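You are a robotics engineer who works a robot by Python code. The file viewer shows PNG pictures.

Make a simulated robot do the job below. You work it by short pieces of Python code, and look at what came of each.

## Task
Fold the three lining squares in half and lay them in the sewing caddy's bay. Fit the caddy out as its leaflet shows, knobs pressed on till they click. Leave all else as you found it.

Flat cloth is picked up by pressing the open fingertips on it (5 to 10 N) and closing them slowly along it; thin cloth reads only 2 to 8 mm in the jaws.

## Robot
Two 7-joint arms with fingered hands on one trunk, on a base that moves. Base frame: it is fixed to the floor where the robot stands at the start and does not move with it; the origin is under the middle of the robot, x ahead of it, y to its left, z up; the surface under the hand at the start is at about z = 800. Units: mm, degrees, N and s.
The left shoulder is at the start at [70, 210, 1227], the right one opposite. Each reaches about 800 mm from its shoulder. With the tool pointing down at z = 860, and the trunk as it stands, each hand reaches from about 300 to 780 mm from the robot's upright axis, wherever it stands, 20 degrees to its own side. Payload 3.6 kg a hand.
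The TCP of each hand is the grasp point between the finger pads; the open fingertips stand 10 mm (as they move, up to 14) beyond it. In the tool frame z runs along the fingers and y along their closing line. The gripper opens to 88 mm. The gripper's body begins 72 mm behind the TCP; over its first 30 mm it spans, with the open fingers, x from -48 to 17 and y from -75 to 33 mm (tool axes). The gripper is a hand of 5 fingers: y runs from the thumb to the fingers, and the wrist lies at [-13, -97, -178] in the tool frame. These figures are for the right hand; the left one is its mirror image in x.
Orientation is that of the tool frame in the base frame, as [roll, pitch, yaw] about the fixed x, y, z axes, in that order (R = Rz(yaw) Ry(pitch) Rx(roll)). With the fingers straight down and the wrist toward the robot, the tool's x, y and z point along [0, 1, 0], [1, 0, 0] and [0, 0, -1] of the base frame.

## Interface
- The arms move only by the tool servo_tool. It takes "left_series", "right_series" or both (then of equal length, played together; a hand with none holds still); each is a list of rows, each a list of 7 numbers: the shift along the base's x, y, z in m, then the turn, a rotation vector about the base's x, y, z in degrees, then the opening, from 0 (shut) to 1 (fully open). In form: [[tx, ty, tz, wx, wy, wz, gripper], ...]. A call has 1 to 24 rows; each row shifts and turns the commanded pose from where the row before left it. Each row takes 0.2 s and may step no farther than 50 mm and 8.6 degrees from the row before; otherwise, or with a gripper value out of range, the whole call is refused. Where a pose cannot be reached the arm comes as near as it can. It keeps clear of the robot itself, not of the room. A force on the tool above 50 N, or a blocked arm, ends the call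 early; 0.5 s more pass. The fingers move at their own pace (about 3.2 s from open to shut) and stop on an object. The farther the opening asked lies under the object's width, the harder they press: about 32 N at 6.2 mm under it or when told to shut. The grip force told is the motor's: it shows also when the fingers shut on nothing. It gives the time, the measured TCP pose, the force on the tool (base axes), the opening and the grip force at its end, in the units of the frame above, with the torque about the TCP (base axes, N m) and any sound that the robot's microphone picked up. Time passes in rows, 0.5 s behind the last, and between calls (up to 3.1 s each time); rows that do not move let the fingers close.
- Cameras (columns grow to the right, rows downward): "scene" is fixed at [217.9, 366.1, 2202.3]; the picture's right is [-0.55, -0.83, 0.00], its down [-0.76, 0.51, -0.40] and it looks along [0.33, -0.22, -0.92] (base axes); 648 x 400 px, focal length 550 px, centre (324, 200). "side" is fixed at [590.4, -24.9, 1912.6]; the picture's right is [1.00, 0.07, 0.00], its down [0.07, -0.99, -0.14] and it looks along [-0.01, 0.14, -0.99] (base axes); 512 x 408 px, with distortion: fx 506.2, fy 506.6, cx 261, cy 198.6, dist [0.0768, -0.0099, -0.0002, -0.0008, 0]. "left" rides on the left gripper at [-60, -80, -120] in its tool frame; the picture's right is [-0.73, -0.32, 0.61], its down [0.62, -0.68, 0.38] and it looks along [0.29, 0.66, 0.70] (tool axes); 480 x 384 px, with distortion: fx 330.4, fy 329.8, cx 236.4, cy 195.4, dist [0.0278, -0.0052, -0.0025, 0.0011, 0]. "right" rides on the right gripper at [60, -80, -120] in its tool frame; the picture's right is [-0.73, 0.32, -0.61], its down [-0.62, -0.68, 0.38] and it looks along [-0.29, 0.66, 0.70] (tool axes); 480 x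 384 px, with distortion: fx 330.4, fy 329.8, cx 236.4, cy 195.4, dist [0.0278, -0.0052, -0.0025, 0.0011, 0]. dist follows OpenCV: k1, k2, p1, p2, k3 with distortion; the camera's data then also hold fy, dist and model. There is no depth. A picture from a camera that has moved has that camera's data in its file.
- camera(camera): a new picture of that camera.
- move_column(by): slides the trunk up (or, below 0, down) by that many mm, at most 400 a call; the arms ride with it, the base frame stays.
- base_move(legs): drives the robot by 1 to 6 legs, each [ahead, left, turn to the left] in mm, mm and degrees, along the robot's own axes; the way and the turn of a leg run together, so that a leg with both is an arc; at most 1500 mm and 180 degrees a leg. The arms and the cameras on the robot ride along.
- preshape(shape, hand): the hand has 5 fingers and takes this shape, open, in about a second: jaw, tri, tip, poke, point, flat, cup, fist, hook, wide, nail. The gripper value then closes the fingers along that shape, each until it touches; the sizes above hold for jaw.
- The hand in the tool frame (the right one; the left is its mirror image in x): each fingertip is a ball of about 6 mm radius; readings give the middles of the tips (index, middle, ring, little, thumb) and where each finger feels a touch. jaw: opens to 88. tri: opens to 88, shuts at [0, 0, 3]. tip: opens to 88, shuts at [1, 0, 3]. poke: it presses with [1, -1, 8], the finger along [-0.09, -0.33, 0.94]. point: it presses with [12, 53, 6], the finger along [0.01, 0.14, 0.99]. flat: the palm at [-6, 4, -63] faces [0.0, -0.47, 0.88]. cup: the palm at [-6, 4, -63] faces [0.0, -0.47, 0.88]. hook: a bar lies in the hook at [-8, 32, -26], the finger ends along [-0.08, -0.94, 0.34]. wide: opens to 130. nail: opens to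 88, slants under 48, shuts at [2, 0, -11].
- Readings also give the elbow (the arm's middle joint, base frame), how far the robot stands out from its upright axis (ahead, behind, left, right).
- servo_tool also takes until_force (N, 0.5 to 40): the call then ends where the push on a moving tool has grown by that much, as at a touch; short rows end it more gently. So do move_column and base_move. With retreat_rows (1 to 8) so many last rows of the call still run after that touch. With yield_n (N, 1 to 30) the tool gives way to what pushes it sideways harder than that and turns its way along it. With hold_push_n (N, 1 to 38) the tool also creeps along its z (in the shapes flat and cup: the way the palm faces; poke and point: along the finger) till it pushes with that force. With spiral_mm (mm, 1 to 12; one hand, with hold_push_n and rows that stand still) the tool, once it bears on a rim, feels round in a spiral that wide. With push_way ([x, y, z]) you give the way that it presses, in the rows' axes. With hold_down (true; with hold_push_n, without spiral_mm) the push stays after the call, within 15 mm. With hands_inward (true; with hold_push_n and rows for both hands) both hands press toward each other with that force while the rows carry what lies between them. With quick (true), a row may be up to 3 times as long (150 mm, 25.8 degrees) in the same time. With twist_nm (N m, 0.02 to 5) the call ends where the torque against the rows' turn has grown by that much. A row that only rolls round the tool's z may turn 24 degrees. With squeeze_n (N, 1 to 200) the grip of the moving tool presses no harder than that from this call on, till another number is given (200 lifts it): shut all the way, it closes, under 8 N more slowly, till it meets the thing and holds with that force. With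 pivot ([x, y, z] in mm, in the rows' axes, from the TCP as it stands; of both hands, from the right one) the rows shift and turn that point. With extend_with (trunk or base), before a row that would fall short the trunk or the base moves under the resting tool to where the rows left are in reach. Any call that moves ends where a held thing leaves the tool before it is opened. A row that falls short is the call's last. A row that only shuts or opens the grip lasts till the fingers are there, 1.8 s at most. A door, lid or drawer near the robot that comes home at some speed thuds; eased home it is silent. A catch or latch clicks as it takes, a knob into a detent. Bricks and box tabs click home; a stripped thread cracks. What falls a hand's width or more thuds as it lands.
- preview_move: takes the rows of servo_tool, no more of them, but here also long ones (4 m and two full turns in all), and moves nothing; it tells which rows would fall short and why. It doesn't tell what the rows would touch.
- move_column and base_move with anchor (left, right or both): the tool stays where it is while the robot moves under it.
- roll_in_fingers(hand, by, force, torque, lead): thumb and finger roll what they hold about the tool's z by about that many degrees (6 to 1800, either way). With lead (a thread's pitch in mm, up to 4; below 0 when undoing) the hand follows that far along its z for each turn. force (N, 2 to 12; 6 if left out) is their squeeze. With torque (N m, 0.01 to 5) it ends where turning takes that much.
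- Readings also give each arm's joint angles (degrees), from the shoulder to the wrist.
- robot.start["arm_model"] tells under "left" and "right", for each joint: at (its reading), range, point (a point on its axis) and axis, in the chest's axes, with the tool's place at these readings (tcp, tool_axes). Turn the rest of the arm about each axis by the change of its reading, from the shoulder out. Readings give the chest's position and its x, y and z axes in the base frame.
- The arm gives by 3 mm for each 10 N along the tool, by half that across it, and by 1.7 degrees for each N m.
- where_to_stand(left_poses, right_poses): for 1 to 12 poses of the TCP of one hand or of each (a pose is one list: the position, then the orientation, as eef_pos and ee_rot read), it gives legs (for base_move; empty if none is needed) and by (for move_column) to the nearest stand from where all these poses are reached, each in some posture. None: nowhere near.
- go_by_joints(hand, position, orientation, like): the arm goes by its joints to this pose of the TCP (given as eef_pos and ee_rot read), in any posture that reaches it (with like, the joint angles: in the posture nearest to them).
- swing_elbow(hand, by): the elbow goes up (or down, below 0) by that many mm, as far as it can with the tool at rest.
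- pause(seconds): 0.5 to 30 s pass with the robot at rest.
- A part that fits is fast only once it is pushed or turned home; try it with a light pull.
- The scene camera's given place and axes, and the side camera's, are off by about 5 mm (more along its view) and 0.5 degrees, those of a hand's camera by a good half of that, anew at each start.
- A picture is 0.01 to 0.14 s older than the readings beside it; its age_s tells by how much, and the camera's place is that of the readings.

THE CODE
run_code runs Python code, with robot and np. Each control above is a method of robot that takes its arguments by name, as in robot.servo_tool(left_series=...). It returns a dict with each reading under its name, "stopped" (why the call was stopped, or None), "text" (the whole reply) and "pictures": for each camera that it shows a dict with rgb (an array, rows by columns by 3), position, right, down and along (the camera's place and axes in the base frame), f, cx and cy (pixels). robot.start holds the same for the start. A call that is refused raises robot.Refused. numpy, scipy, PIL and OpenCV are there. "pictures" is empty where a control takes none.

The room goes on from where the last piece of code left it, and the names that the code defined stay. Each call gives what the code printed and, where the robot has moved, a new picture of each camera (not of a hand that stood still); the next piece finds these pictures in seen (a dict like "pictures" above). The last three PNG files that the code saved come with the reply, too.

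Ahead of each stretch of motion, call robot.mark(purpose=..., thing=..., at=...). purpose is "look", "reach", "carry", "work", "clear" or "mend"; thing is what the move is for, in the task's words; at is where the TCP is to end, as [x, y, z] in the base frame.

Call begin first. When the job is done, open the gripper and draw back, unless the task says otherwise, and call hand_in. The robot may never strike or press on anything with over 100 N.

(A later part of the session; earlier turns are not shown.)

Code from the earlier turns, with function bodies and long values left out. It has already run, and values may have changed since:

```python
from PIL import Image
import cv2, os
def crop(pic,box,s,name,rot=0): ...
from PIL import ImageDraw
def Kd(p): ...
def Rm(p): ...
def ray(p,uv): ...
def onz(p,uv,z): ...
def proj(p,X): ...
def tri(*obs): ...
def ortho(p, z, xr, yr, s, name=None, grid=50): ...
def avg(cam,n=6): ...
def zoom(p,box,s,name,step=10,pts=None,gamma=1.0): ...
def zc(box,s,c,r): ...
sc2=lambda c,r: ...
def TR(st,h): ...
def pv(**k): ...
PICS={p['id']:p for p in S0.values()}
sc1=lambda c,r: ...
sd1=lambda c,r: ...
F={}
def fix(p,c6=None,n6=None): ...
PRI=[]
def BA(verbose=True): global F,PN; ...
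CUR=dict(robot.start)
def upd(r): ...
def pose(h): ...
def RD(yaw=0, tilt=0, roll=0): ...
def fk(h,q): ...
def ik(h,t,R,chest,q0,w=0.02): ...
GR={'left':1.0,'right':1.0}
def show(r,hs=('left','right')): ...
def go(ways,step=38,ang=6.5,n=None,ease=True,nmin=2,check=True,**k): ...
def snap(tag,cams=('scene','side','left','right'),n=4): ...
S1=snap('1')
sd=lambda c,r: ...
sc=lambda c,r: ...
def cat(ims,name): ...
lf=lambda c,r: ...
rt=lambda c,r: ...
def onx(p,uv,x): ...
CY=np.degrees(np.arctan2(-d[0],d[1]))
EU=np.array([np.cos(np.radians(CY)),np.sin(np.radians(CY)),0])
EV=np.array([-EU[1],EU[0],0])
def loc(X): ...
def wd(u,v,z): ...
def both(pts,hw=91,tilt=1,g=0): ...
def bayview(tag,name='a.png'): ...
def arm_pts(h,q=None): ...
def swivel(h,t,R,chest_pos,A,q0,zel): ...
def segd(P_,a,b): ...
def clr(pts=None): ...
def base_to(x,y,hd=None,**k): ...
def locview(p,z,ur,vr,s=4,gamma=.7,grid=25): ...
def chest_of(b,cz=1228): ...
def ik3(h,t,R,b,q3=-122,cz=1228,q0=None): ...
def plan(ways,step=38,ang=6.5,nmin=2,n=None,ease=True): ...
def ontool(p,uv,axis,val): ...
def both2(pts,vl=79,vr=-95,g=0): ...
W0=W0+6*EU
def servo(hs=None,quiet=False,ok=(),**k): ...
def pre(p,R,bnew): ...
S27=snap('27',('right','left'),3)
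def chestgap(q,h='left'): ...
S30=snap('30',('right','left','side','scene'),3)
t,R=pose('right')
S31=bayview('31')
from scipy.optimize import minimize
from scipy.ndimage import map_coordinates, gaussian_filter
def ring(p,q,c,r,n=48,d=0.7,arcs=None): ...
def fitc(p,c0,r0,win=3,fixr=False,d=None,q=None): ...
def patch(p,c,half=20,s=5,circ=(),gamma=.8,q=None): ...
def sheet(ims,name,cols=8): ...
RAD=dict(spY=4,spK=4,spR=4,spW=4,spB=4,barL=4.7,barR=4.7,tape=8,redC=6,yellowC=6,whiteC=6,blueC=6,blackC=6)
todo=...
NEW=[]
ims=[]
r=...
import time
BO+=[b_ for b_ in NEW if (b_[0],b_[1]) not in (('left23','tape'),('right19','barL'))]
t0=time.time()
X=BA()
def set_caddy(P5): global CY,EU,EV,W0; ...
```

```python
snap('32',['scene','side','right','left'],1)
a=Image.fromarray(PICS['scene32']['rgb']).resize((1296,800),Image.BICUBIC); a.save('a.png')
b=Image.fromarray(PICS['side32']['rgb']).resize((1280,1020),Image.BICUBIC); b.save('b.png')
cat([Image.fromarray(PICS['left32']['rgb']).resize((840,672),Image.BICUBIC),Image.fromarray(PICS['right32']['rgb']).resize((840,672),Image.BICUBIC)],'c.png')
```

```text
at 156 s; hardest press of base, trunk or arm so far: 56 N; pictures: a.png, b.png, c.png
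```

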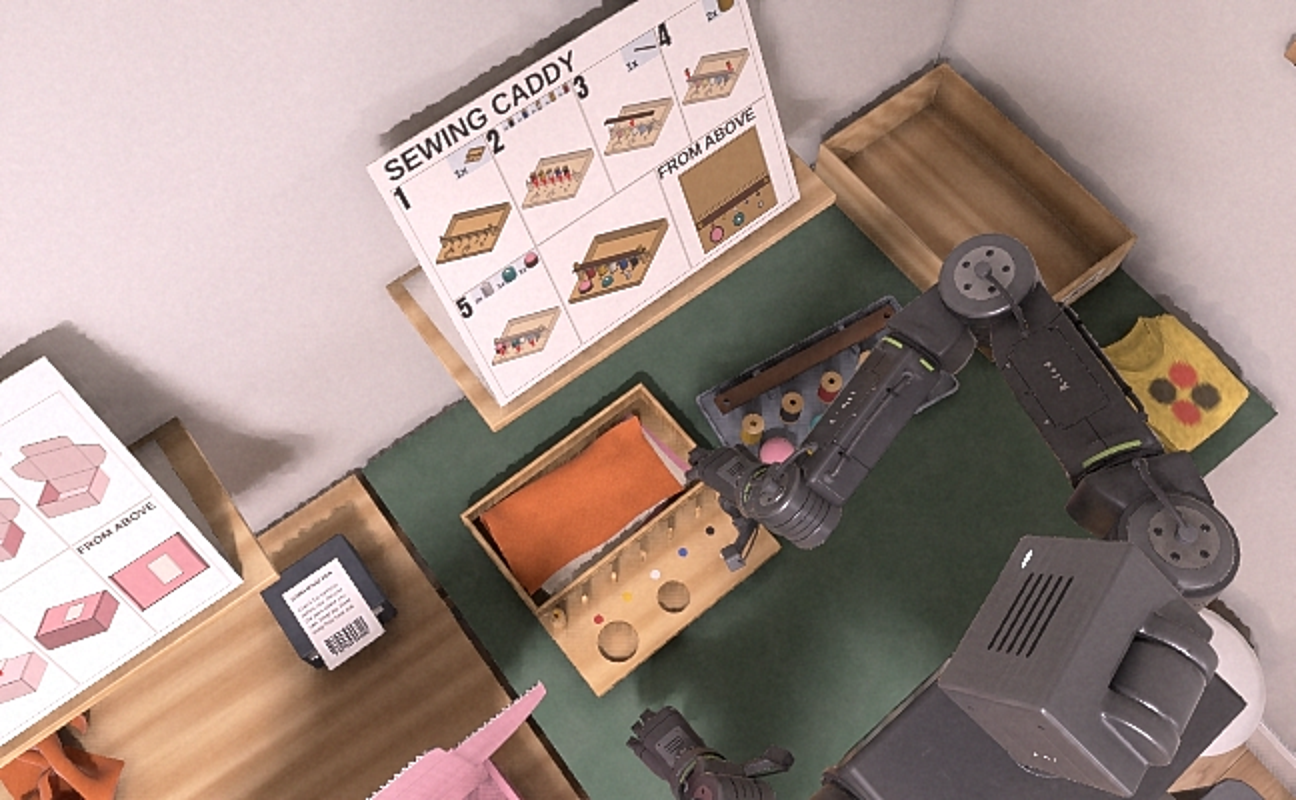

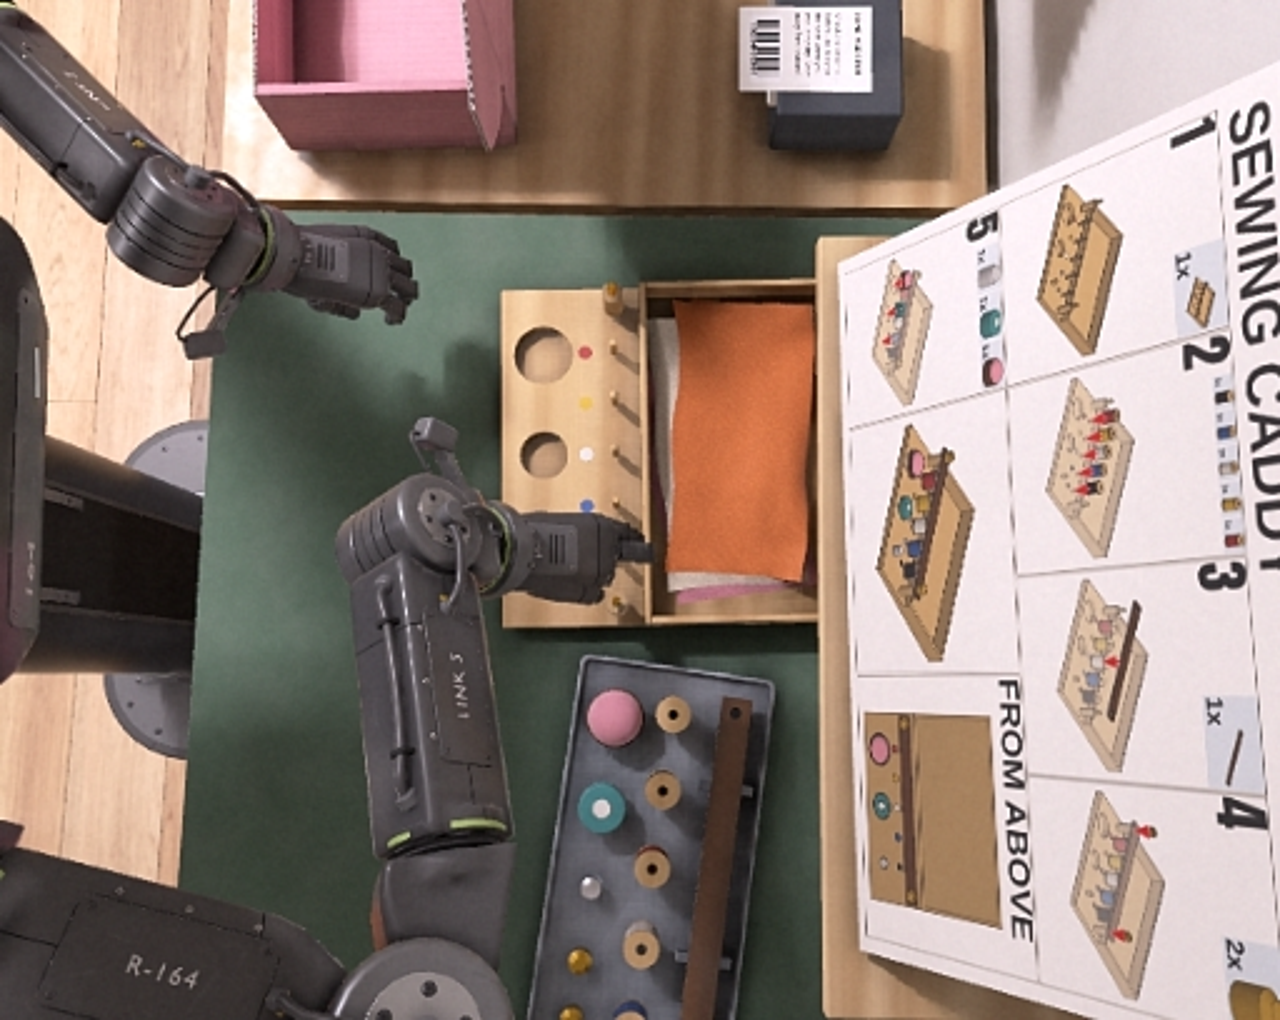

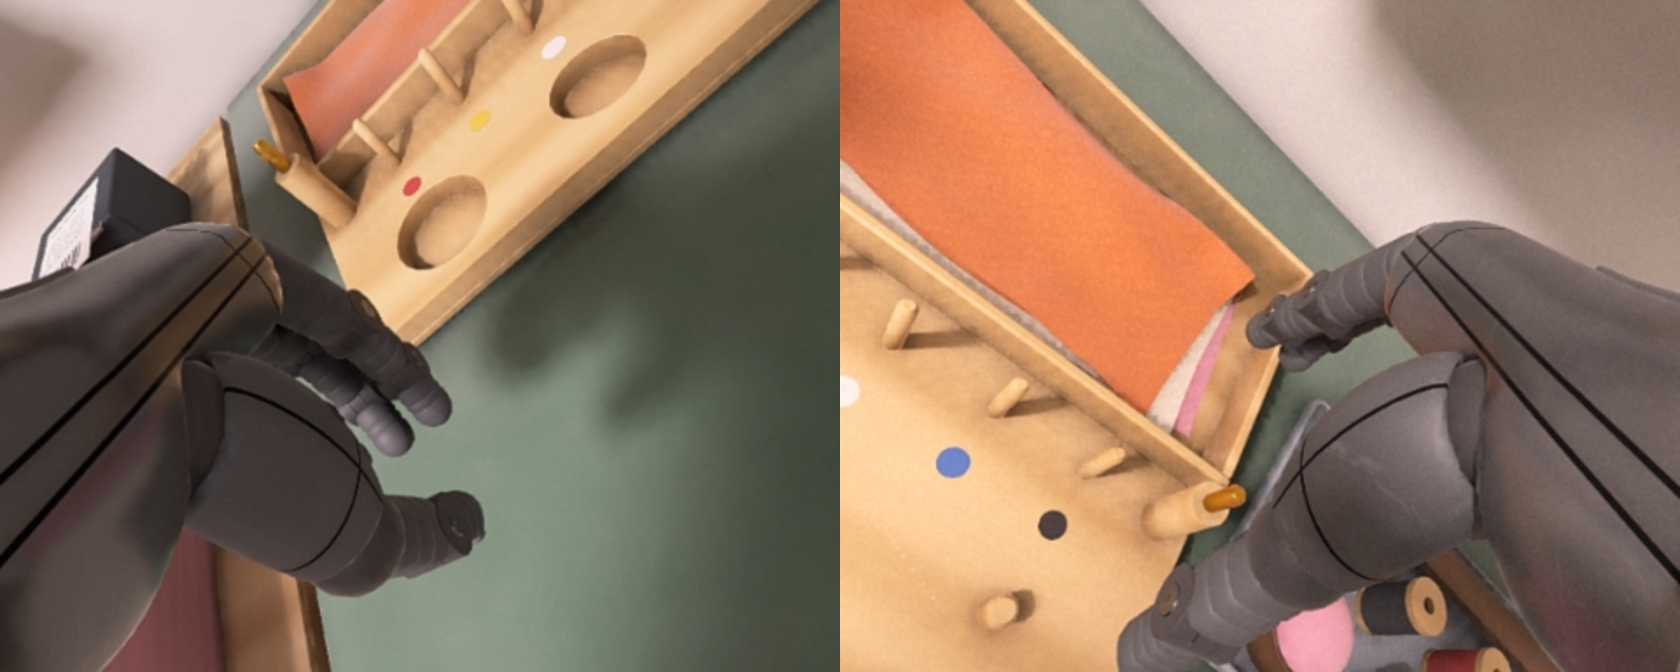

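```python
snap('33',['right','left','side'],6)
def peg_pts(v,z=854): return wd(25.7,v,z)
ims=[]
for nm in ['right33','left33','right30','left30']:
    p=PICS[nm]; q=fix(p)
    for v,z in [(133,884),(92,854),(46,854),(0,854),(-46,854),(-92,854),(-133,884)]:
        uv=proj(q,[wd(25.7,v,z),wd(25.7,v,820.7)])
        c=uv.mean(0)
        if not(0<uv[0,0]<480 and 0<uv[0,1]<384): ims.append(Image.new('RGB',(240,240))); continue
        box=(int(uv[0,0])-20,int(uv[0,1])-20,int(uv[0,0])+20,int(uv[0,1])+20)
        im=zoom(p,box,6,None,step=0,pts=uv); ImageDraw.Draw(im).text((2,2),'%s %d'%(nm,v),fill=(255,255,0)); ims.append(im)
sheet(ims,'a.png',7)
```

```text
at 156 s; hardest press of base, trunk or arm so far: 56 N; pictures: a.png
```

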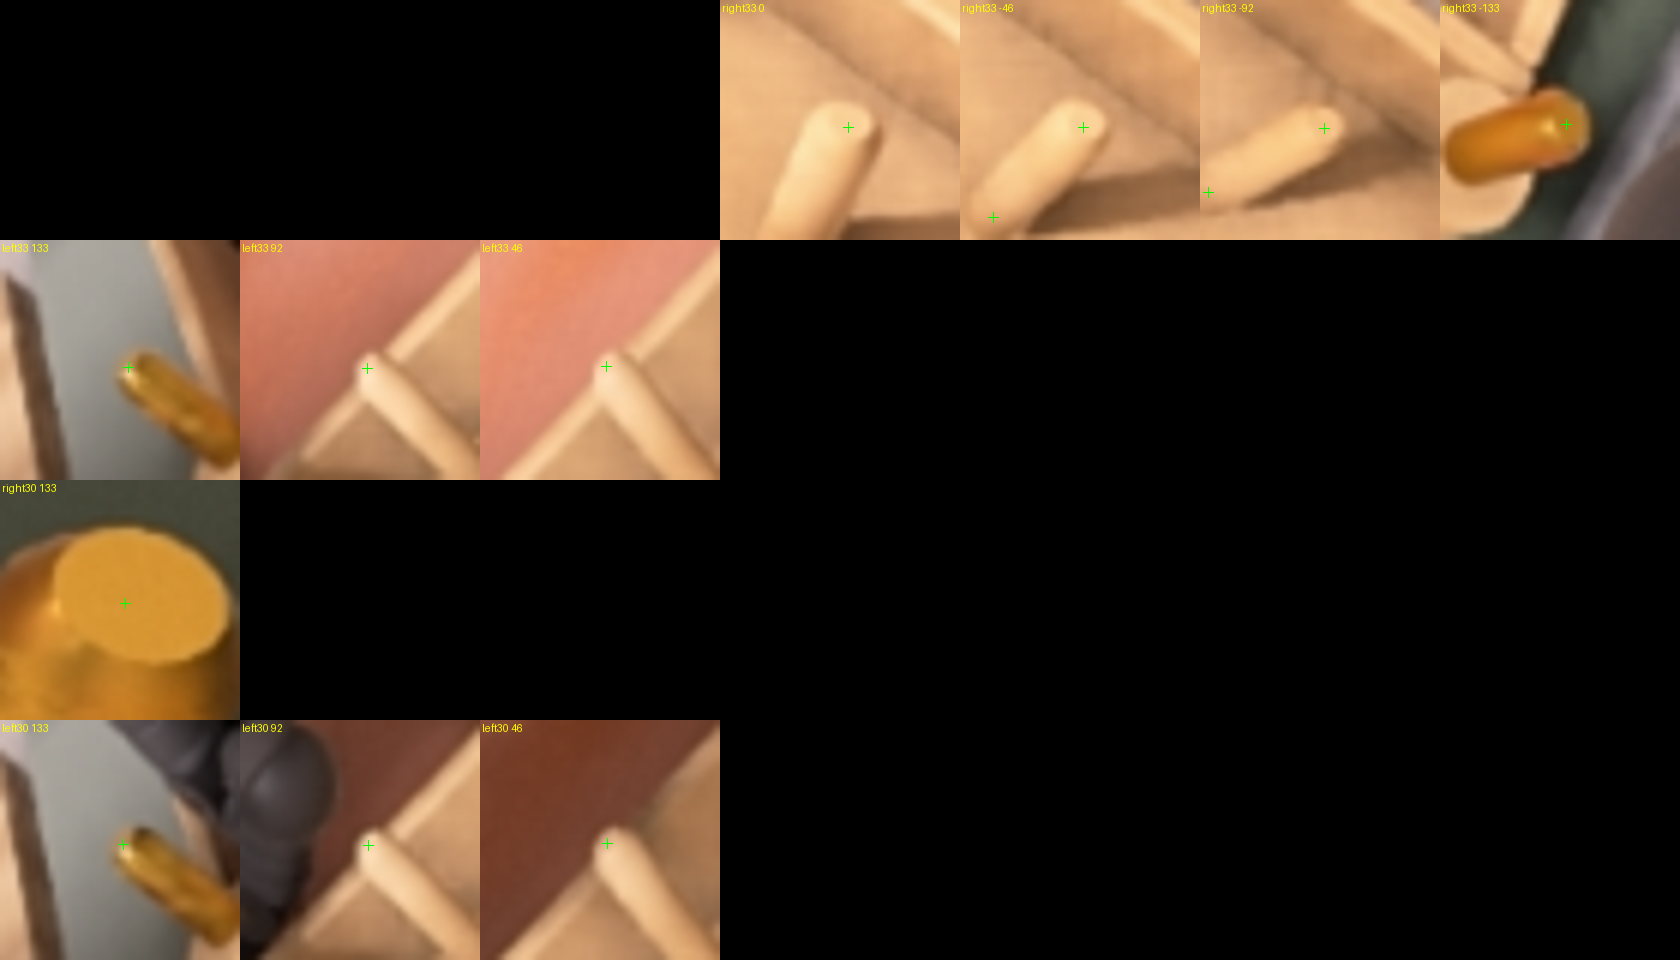

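```python
ims=[]
C={'pin':np.array([570,-57,825.]),'tape':np.array([558.3,-133.7,820]),'thim':np.array([553,-198,815.]),'k1':np.array([548,-258,815.]),'k2':np.array([545,-303,815.])}
for k,p in PICS.items():
    if p['cam'] in('left','right'):
        q=fix(p); vis=[]
        for n,c in C.items():
            uv=proj(q,c)[0]
            if 5<uv[0]<475 and 5<uv[1]<379: vis.append((n,uv.round(0).tolist(),round(np.linalg.norm(c-q['position']))))
        if vis: print(k,vis)
zoom(PICS['side33'],(205,255,320,408),7,'a.png',gamma=.8)
```

```text
right0 [('pin', [155.0, 337.0], 311)]
right1 [('pin', [270.0, 16.0], 327), ('tape', [320.0, 92.0], 326), ('thim', [358.0, 147.0], 344), ('k1', [394.0, 191.0], 368), ('k2', [419.0, 221.0], 392)]
right2 [('tape', [334.0, 81.0], 320), ('thim', [373.0, 139.0], 337), ('k1', [410.0, 185.0], 362), ('k2', [436.0, 216.0], 386)]
right3 [('tape', [335.0, 81.0], 321), ('thim', [373.0, 138.0], 338), ('k1', [411.0, 184.0], 363), ('k2', [437.0, 215.0], 387)]
left4 [('pin', [371.0, 68.0], 363), ('tape', [461.0, 13.0], 378)]
right4 [('pin', [178.0, 130.0], 355), ('tape', [223.0, 189.0], 358), ('thim', [259.0, 232.0], 376), ('k1', [293.0, 268.0], 399), ('k2', [318.0, 293.0], 422)]
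right11 [('pin', [320.0, 250.0], 401), ('tape', [356.0, 297.0], 443), ('thim', [384.0, 331.0], 487), ('k1', [412.0, 360.0], 530)]
right12 [('pin', [454.0, 197.0], 421)]
right13 [('pin', [328.0, 242.0], 487), ('tape', [358.0, 281.0], 527), ('thim', [382.0, 310.0], 570), ('k1', [405.0, 335.0], 611), ('k2', [423.0, 353.0], 644)]
right14 [('pin', [322.0, 236.0], 480), ('tape', [353.0, 276.0], 519), ('thim', [376.0, 305.0], 561), ('k1', [400.0, 330.0], 601), ('k2', [418.0, 347.0], 634)]
right15 [('pin', [317.0, 231.0], 475), ('tape', [348.0, 271.0], 512), ('thim', [372.0, 300.0], 553), ('k1', [396.0, 326.0], 593), ('k2', [414.0, 344.0], 626)]
right16 [('pin', [295.0, 204.0], 437), ('tape', [330.0, 249.0], 464), ('thim', [357.0, 282.0], 499), ('k1', [385.0, 311.0], 534), ('k2', [405.0, 332.0], 563)]
left19 [('pin', [330.0, 207.0], 296), ('tape', [423.0, 161.0], 295)]
right19 [('tape', [78.0, 188.0], 291), ('thim', [137.0, 244.0], 295), ('k1', [188.0, 290.0], 307), ('k2', [224.0, 320.0], 324)]
left20 [('pin', [141.0, 238.0], 467), ('tape', [183.0, 203.0], 432), ('thim', [220.0, 170.0], 417), ('k1', [254.0, 135.0], 408), ('k2', [281.0, 107.0], 408)]
right20 [('k1', [93.0, 23.0], 418), ('k2', [131.0, 54.0], 411)]
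left21 [('pin', [55.0, 167.0], 378), ('tape', [107.0, 125.0], 330), ('thim', [159.0, 81.0], 305), ('k1', [210.0, 29.0], 291)]
left23 [('pin', [307.0, 81.0], 391), ('tape', [359.0, 15.0], 404)]
right23 [('pin', [162.0, 100.0], 393), ('tape', [212.0, 149.0], 397), ('thim', [250.0, 183.0], 415), ('k1', [284.0, 211.0], 437), ('k2', [308.0, 230.0], 458)]
right26 [('tape', [30.0, 325.0], 319), ('thim', [98.0, 366.0], 335)]
right27 [('tape', [69.0, 302.0], 208), ('thim', [159.0, 362.0], 228)]
right28 [('tape', [69.0, 302.0], 207), ('thim', [160.0, 362.0], 228)]
right31 [('pin', [267.0, 350.0], 324)]
right32 [('pin', [267.0, 350.0], 324)]
right33 [('pin', [267.0, 350.0], 324)]
at 156 s; hardest press of base, trunk or arm so far: 56 N; pictures: a.png
```

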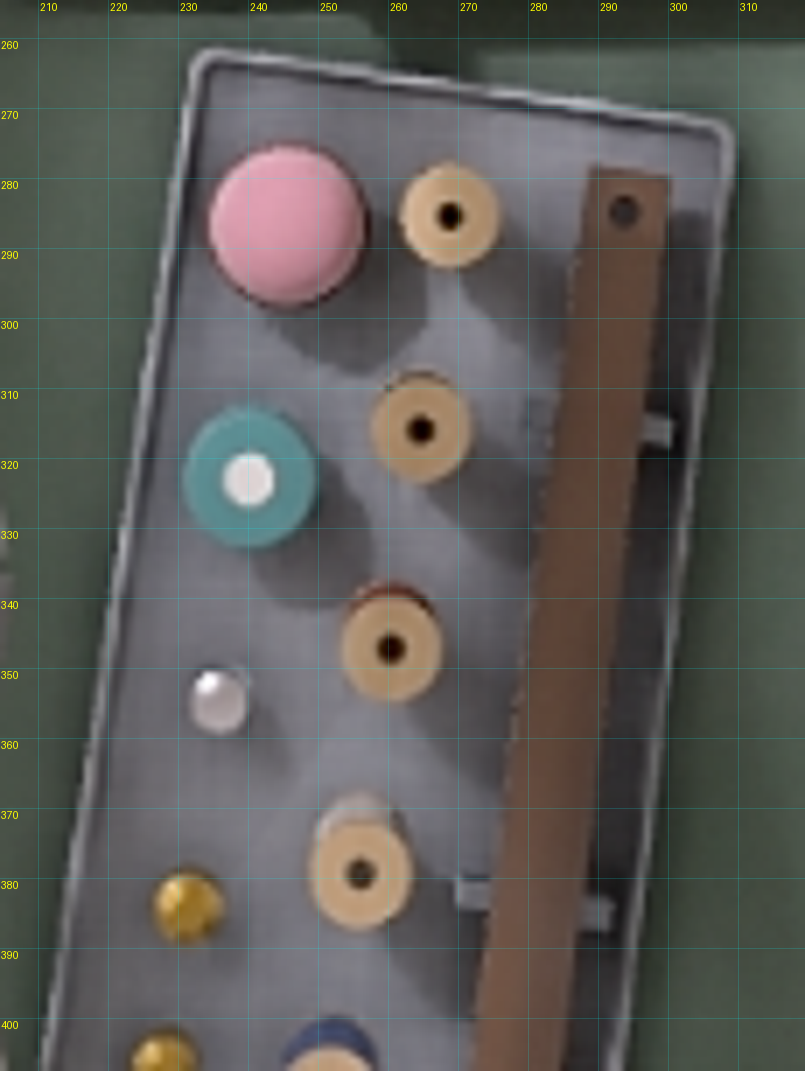

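```python
S=F['spR']; Rg=RD(22)
g=np.array([S[0],S[1],840.6])
robot.mark(purpose='reach',thing='red spool',at=g.tolist())
r=go({'right':[(np.array([585,-120,915.]),Rg,0.6),(g+[0,0,36],Rg,0.6),(g,Rg,0.6)]},step=34)
print(CUR['right_fingertips'])
snap('34',['right'],3)
p=PICS['right34']
c,rr,sc,uv=fitc(p,S,15.5,win=3); print(c,rr,sc)
c2,rr2,sc2,uv2=fitc(p,S,4.1,win=3); print(c2,rr2,sc2)
cat([zoom(p,(0,0,480,384),2,None,step=0),patch(p,c,30,8,circ=(rr,4.1))],'a.png')
```

```text
t 159.1 stopped: None chest [97.6, 63.1, 1275.7] base [94.9, 61.9, 6.1]
  right [603.9, -177.7, 839.9] [-179.9, 0.2, 112.0] F [0.9, 0.2, 0.5] M [-0.03, 0.14, 0.04] w 53.5 gf 0.1 elb [371.0, -380.0, 1219.0] q [75.1, 62.3, -121.4, 100.7, 19.8, -24.5, 74.7]
   right joints allow a turn about the tool's z of : [150.0, -30.0]
   hardest press of base, trunk or arm so far : 56 N
   stops so far : 5
[[7.7, 33.3, 3.5], [-8.2, 33.1, 3.1], [-21.2, -6.1, -45.7], [-30.5, -7.2, -51.5], [-0.3, -32.9, 2.9]]
[ 602.9 -176.6  846.6] 15.430603434502238 8.351019120141173
[ 604.1 -177.5  846.6] 4.332494358831651 11.040334707733653
at 159 s; hardest press of base, trunk or arm so far: 56 N; pictures: scene, right, side, a.png
```

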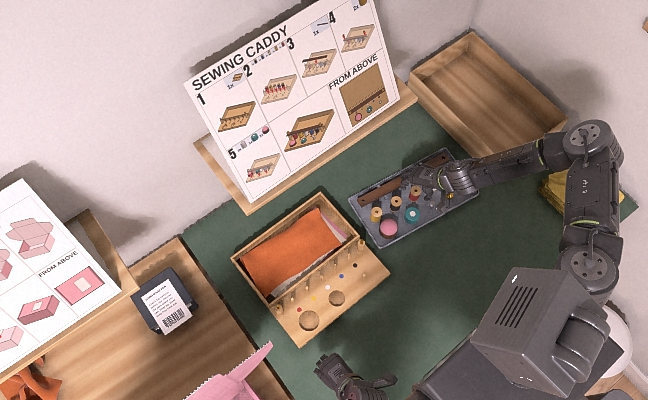

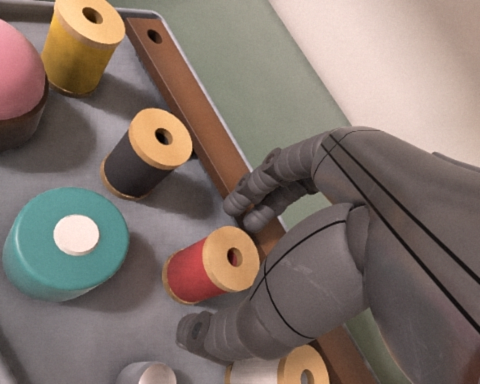

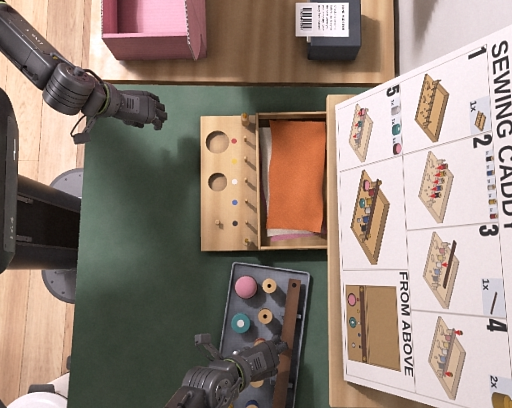

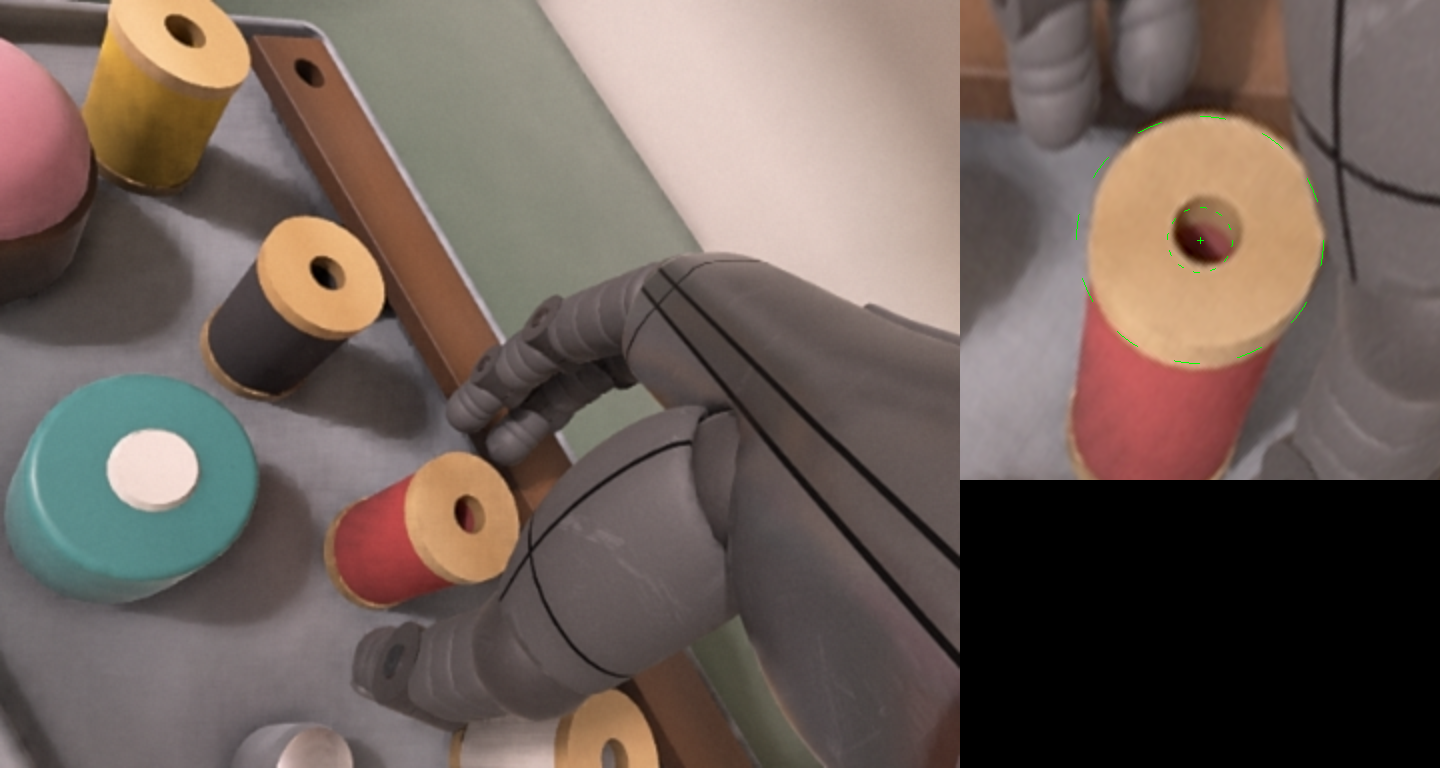

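```python
r=servo(right_series=[[0,0,0,0,0,0,0.0]],squeeze_n=16); GR['right']=0.0
print(CUR['right_fingertips'],GR)
snap('35',['right'],3)
p=PICS['right35']
c2,rr2,sc2,uv2=fitc(p,S,4.2,win=3); print(c2,rr2,sc2)
t,R=pose('right'); print('in tool',R.T@(c2-t))
cat([zoom(p,(0,0,480,384),2,None,step=0),patch(p,c2,30,8,circ=(14.7,4.2))],'a.png')
```

```text
t 161.3 stopped: None chest [97.7, 63.1, 1275.7] base [94.9, 61.9, 6.1]
  right [604.0, -177.7, 840.0] [-179.9, 0.2, 111.9] F [0.7, 0.2, 0.1] M [-0.03, 0.09, 0.04] w 18.2 gf 16.2 elb [371.0, -380.0, 1219.0] q [75.1, 62.3, -121.4, 100.7, 19.8, -24.5, 74.7]
   left_mean force : [-0.04, -0.21, -0.05]
   right_mean force : [0.78, 0.33, 0.38]
   right_touch : [[4.8, 10.3, 3.0], [-6.4, 12.3, 3.2], None, None, [0.1, -13.6, 1.4]]
   right joints allow a turn about the tool's z of : [150.0, -30.0]
   hardest press of base, trunk or arm so far : 56 N
   stops so far : 5
[[6.7, 14.2, 4.6], [-7.2, 14.7, 3.4], [-21.4, -6.1, -51.0], [-30.3, -6.5, -55.9], [0.2, -17.9, 2.0]] {'left': 0.22, 'right': 0.0}
[ 603.6 -179.   846.6] 4.350259300196034 10.379873446054608
in tool [-1.1 -0.8 -6.5]
at 161 s; hardest press of base, trunk or arm so far: 56 N; pictures: scene, right, side, a.png
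```

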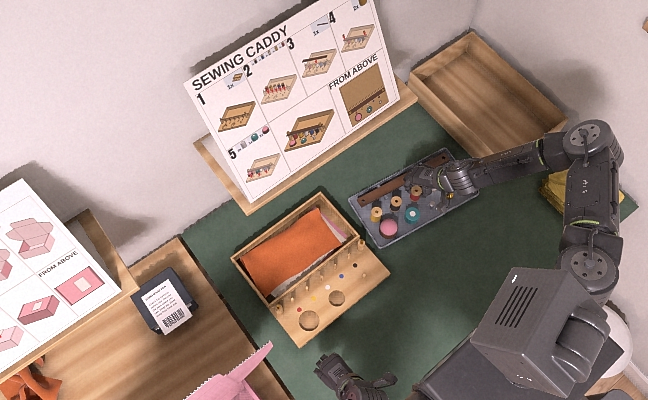

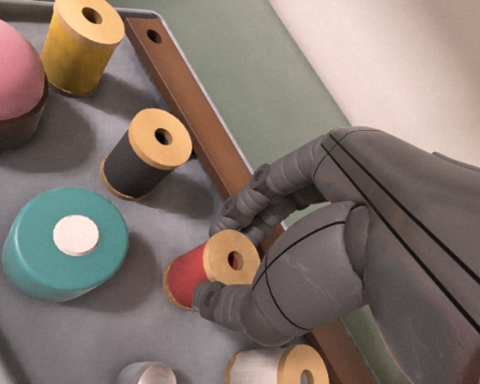

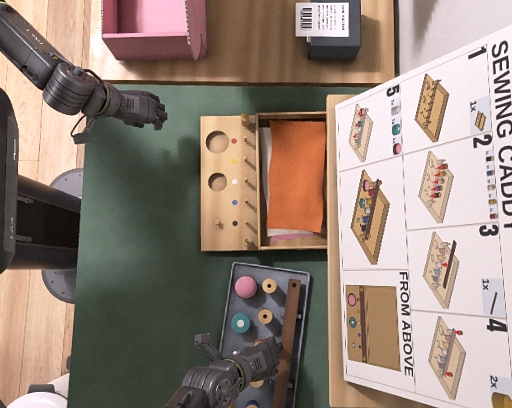

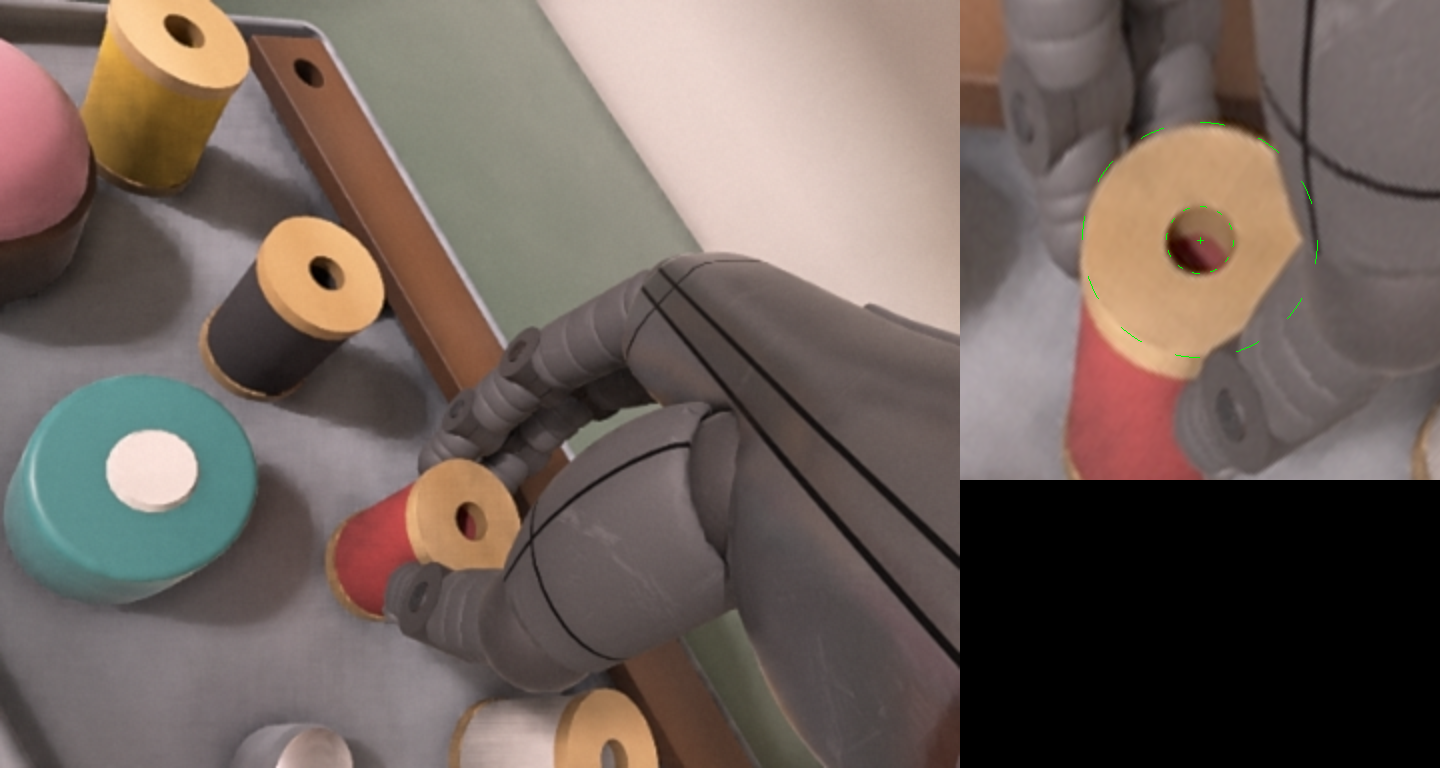

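```python
def above(v,off,Rg,z,u=26.0):
    P=wd(u,v,0); d=Rg@np.array([off[0],off[1],0]); return np.array([P[0]-d[0],P[1]-d[1],z])
off=np.array([-1.1,-0.8]); T=above(92.2,off,Rg,896)
b=CUR['robot x, y, heading']
for q3 in(-135,-121,-105):
    q,e,pts=ik3('right',T,Rg,b,q3=q3,cz=1275,q0=np.array(CUR['right_joint angles'])); print(q.round(0),round(e,1),pts[3].round(0),chestgap(q,'right'))
t0,_=pose('right')
W={'right':[(t0+[0,0,45],Rg,None),(np.array([585,-110,932.]),Rg,None),(np.array([560,60,938.]),Rg,None),(T+[3,-25,30],Rg,None),(T,Rg,None)]}
rows=plan(W,step=40); print(len(rows['right_series'])); pv(**rows)
print(np.cumsum(np.array(rows['right_series'])[:,:3],0)*1000+t0)
```

```text
[  94.  -17. -135.   82.   52.  -49.  113.] 0.0 [ 458.    0. 1274.] [226. 150.  -1.]
[  83.   -9. -121.   82.   43.  -59.  101.] 0.0 [ 469.  -38. 1223.] [317. 150. -44.]
[  69.   -3. -105.   82.   32.  -69.   88.] 0.0 [ 460.  -66. 1161.] free
15
every row is in reach
right fingertips at the last pose, as now bent (base frame): [[550.0, 274.0, 892.0], [556.0, 261.0, 893.0], [541.0, 240.0, 947.0], [544.0, 232.0, 952.0], [523.0, 255.0, 894.0]]
[[ 604.  -177.7  862.6]
 [ 603.2 -175.1  894.3]
 [ 594.3 -145.9  919.8]
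 [ 584.7 -108.4  932.1]
 [ 578.3  -74.2  934.5]
 [ 572.6  -37.7  936.2]
 [ 567.4    0.2  937.3]
 [ 562.7   38.   937.9]
 [ 558.2   75.3  937.9]
 [ 554.   114.4  937.1]
 [ 550.1  154.1  935.3]
 [ 546.5  191.8  932.4]
 [ 543.2  225.1  928.1]
 [ 540.1  251.6  912. ]
 [ 538.9  261.5  896. ]]
at 161 s; hardest press of base, trunk or arm so far: 56 N; pictures: scene, side
```

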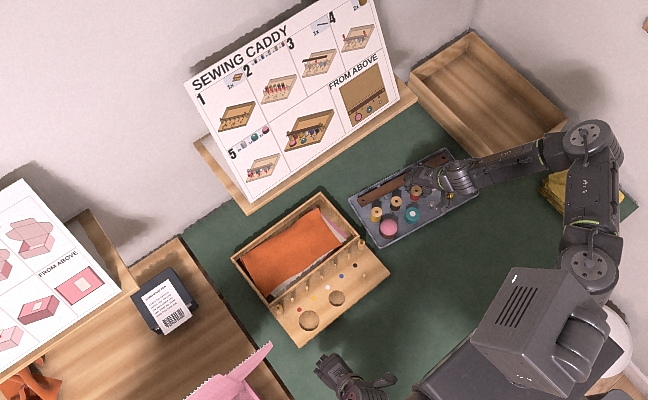

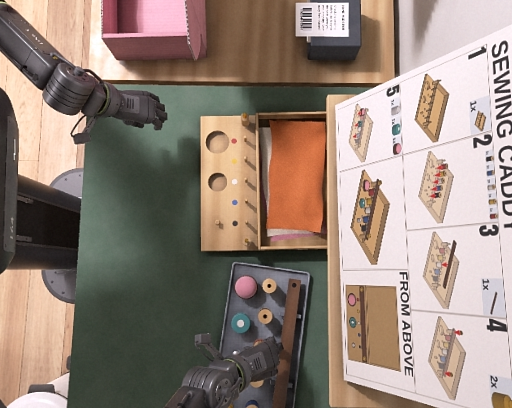

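```python
robot.mark(purpose='carry',thing='red spool',at=[T[0],T[1],856.5])
r=servo(**rows)
print(CUR['right_fingertips'])
snap('36',['right','left'],4)
p=PICS['right36']; t,R=pose('right')
c0=t+R@np.array([off[0],off[1],-6.5])
c2,rr2,sc2,uv2=fitc(p,c0,4.3,win=2); print(c2,rr2,sc2,'in tool',R.T@(c2-t),'loc',loc(c2))
def circ3(c,r,n=24): a=np.linspace(0,2*np.pi,n,endpoint=False); return np.c_[c[0]+r*np.cos(a),c[1]+r*np.sin(a),np.full(n,c[2])]
def ov(p,X,box,s,gamma=.8):
    im=zoom(p,box,s,None,step=0,gamma=gamma); d=ImageDraw.Draw(im)
    for u,v in proj(fix(p),X):
        c=(u-box[0]+.5)*s; r_=(v-box[1]+.5)*s; d.ellipse([c-1.2,r_-1.2,c+1.2,r_+1.2],fill=(0,255,0))
    return im
def ovc(p,X,cen,half,s,gamma=.8):
    u,v=proj(fix(p),cen)[0]; return ov(p,X,(int(u)-half,int(v)-half,int(u)+half,int(v)+half),s,gamma)
X=np.r_[circ3(c2,14.6),circ3(c2-[0,0,42],14.6),circ3(wd(26,92.2,853),3,8),circ3(wd(26,92.2,820.7),3,8),circ3(wd(0,92,820.7),5.5,12)]
cat([ovc(PICS['right36'],X,c2-[0,0,35],80,5),ovc(PICS['left36'],X,c2-[0,0,35],50,8)],'a.png')
```

```text
t 165.8 stopped: None chest [97.9, 65.2, 1276.1] base [94.9, 61.9, 6.1]
  right [539.6, 262.1, 895.9] [179.7, -0.1, 112.4] F [1.4, -0.4, 0.5] M [0.02, 0.2, 0.09] w 19.2 gf 11.7 elb [465.0, -68.0, 1160.0] q [69.0, -2.2, -104.9, 84.3, 30.8, -69.3, 88.2]
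   right_touch : [[5.2, 10.2, 3.4], [-7.1, 10.8, 4.1], None, None, [0.5, -15.4, 2.9]]
   right joints allow a turn about the tool's z of : [40.0, -50.0]
   hardest press of base, trunk or arm so far : 56 N
   stops so far : 5
[[7.6, 12.8, 3.3], [-7.7, 15.3, 3.1], [-21.4, -3.6, -54.3], [-31.0, -4.8, -59.2], [2.0, -18.0, 3.0]]
[538.5 260.4 902.4] 4.376372748943502 11.904307849700126 in tool [-1.2 -1.7 -6.5] loc [ 25.9  92.4 902.4]
at 166 s; hardest press of base, trunk or arm so far: 56 N; pictures: scene, right, side, a.png
```

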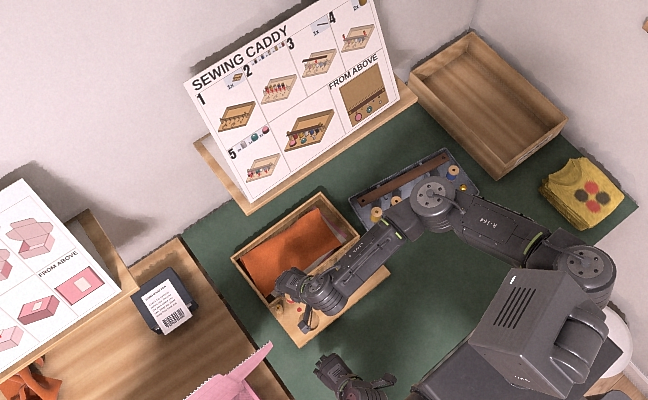

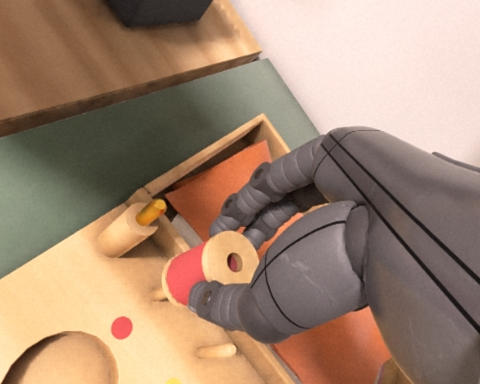

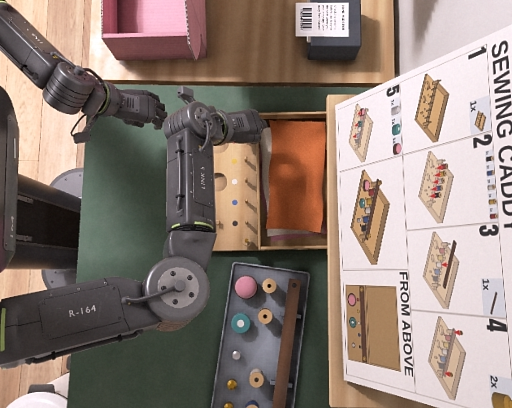

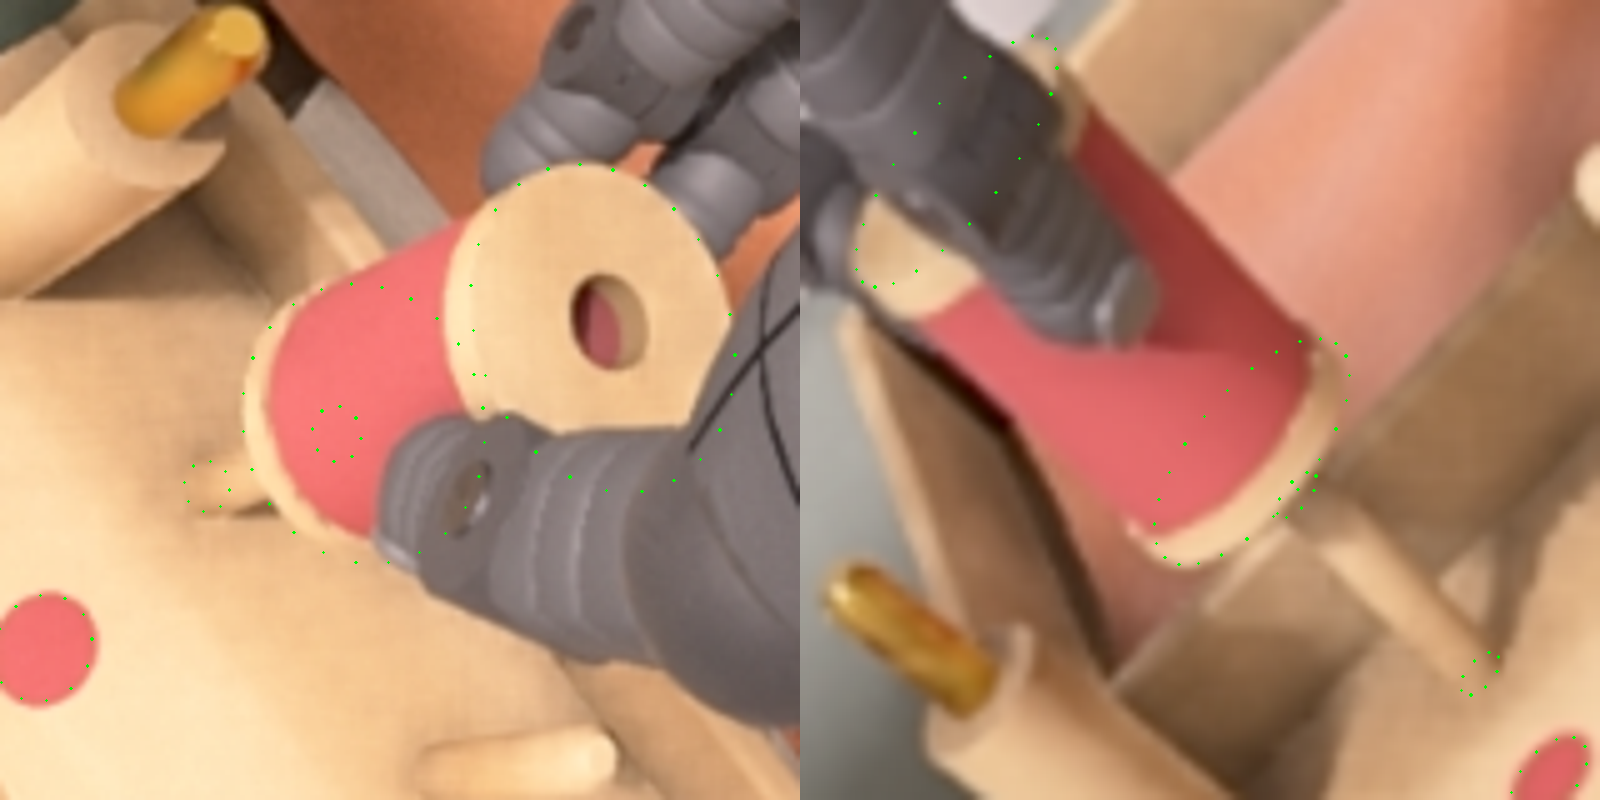

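```python
d=-0.5*EV
rows=[[d[0]/1000,d[1]/1000,-0.004,0,0,0,0.0]]+[[0,0,-0.005,0,0,0,0.0]]*7+[[0,0,-0.002,0,0,0,0.0]]
r=servo(right_series=rows,until_force=4)
snap('37',['right','left'],2)
```

```text
t 168.1 stopped: None chest [97.6, 65.2, 1275.5] base [94.9, 61.9, 6.1]
  right [539.6, 261.6, 855.6] [179.7, -0.1, 112.4] F [0.4, 0.5, 2.5] M [-0.1, 0.12, 0.01] w 19.0 gf 10.7 elb [434.0, -73.0, 1101.0] q [55.8, -1.7, -95.8, 78.4, 19.6, -68.9, 79.3]
   right_touch : [[6.0, 9.7, 3.3], [-6.7, 11.0, 3.3], None, None, [-0.1, -13.8, 2.6]]
   right joints allow a turn about the tool's z of : [40.0, -50.0]
   hardest press of base, trunk or arm so far : 56 N
   stops so far : 5
at 168 s; hardest press of base, trunk or arm so far: 56 N; pictures: scene, right, side
```

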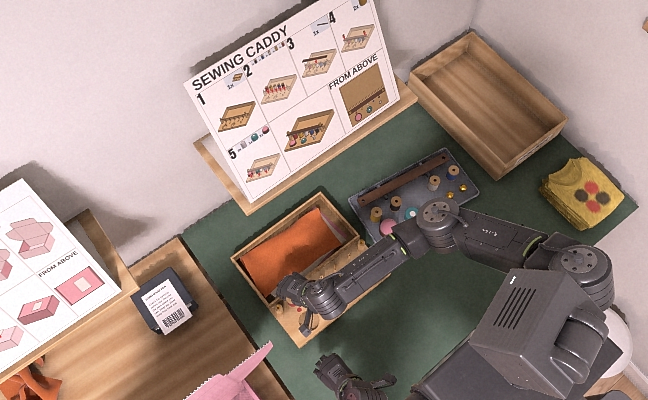

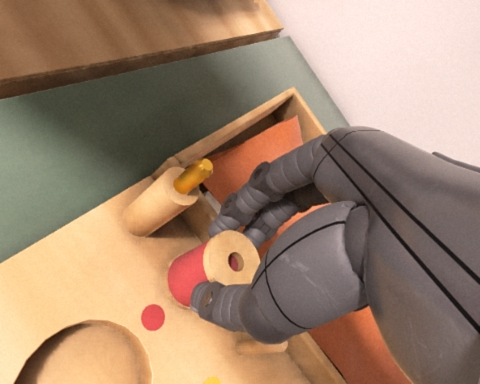

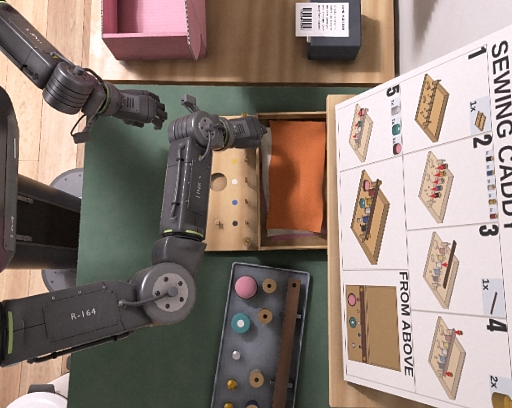

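```python
q=fix(PICS['side33'])
for z in (815,825,835): print(onz(q,(245.4,286.5),z))
pc=onz(q,(245.4,286.5),822)
X=np.r_[circ3(pc*[1,1,0]+[0,0,804],24),circ3(pc*[1,1,0]+[0,0,820],24),[pc*[1,1,0]+[0,0,z] for z in (830,835,840,845,850)]]
cat([ovc(PICS['right34'],X,pc,75,4),ovc(PICS['left20'],X,pc,30,10),ovc(PICS['left21'],X,pc,37,8)],'a.png')
cat([ovc(PICS['right1'],X,pc,37,8),ovc(PICS['right4'],X,pc,37,8),ovc(PICS['left19'],X,pc,37,8)],'b.png')
```

```text
[563.3 -59.4 815. ]
[563.5 -59.1 825. ]
[563.8 -58.8 835. ]
at 168 s; hardest press of base, trunk or arm so far: 56 N; pictures: a.png, b.png
```

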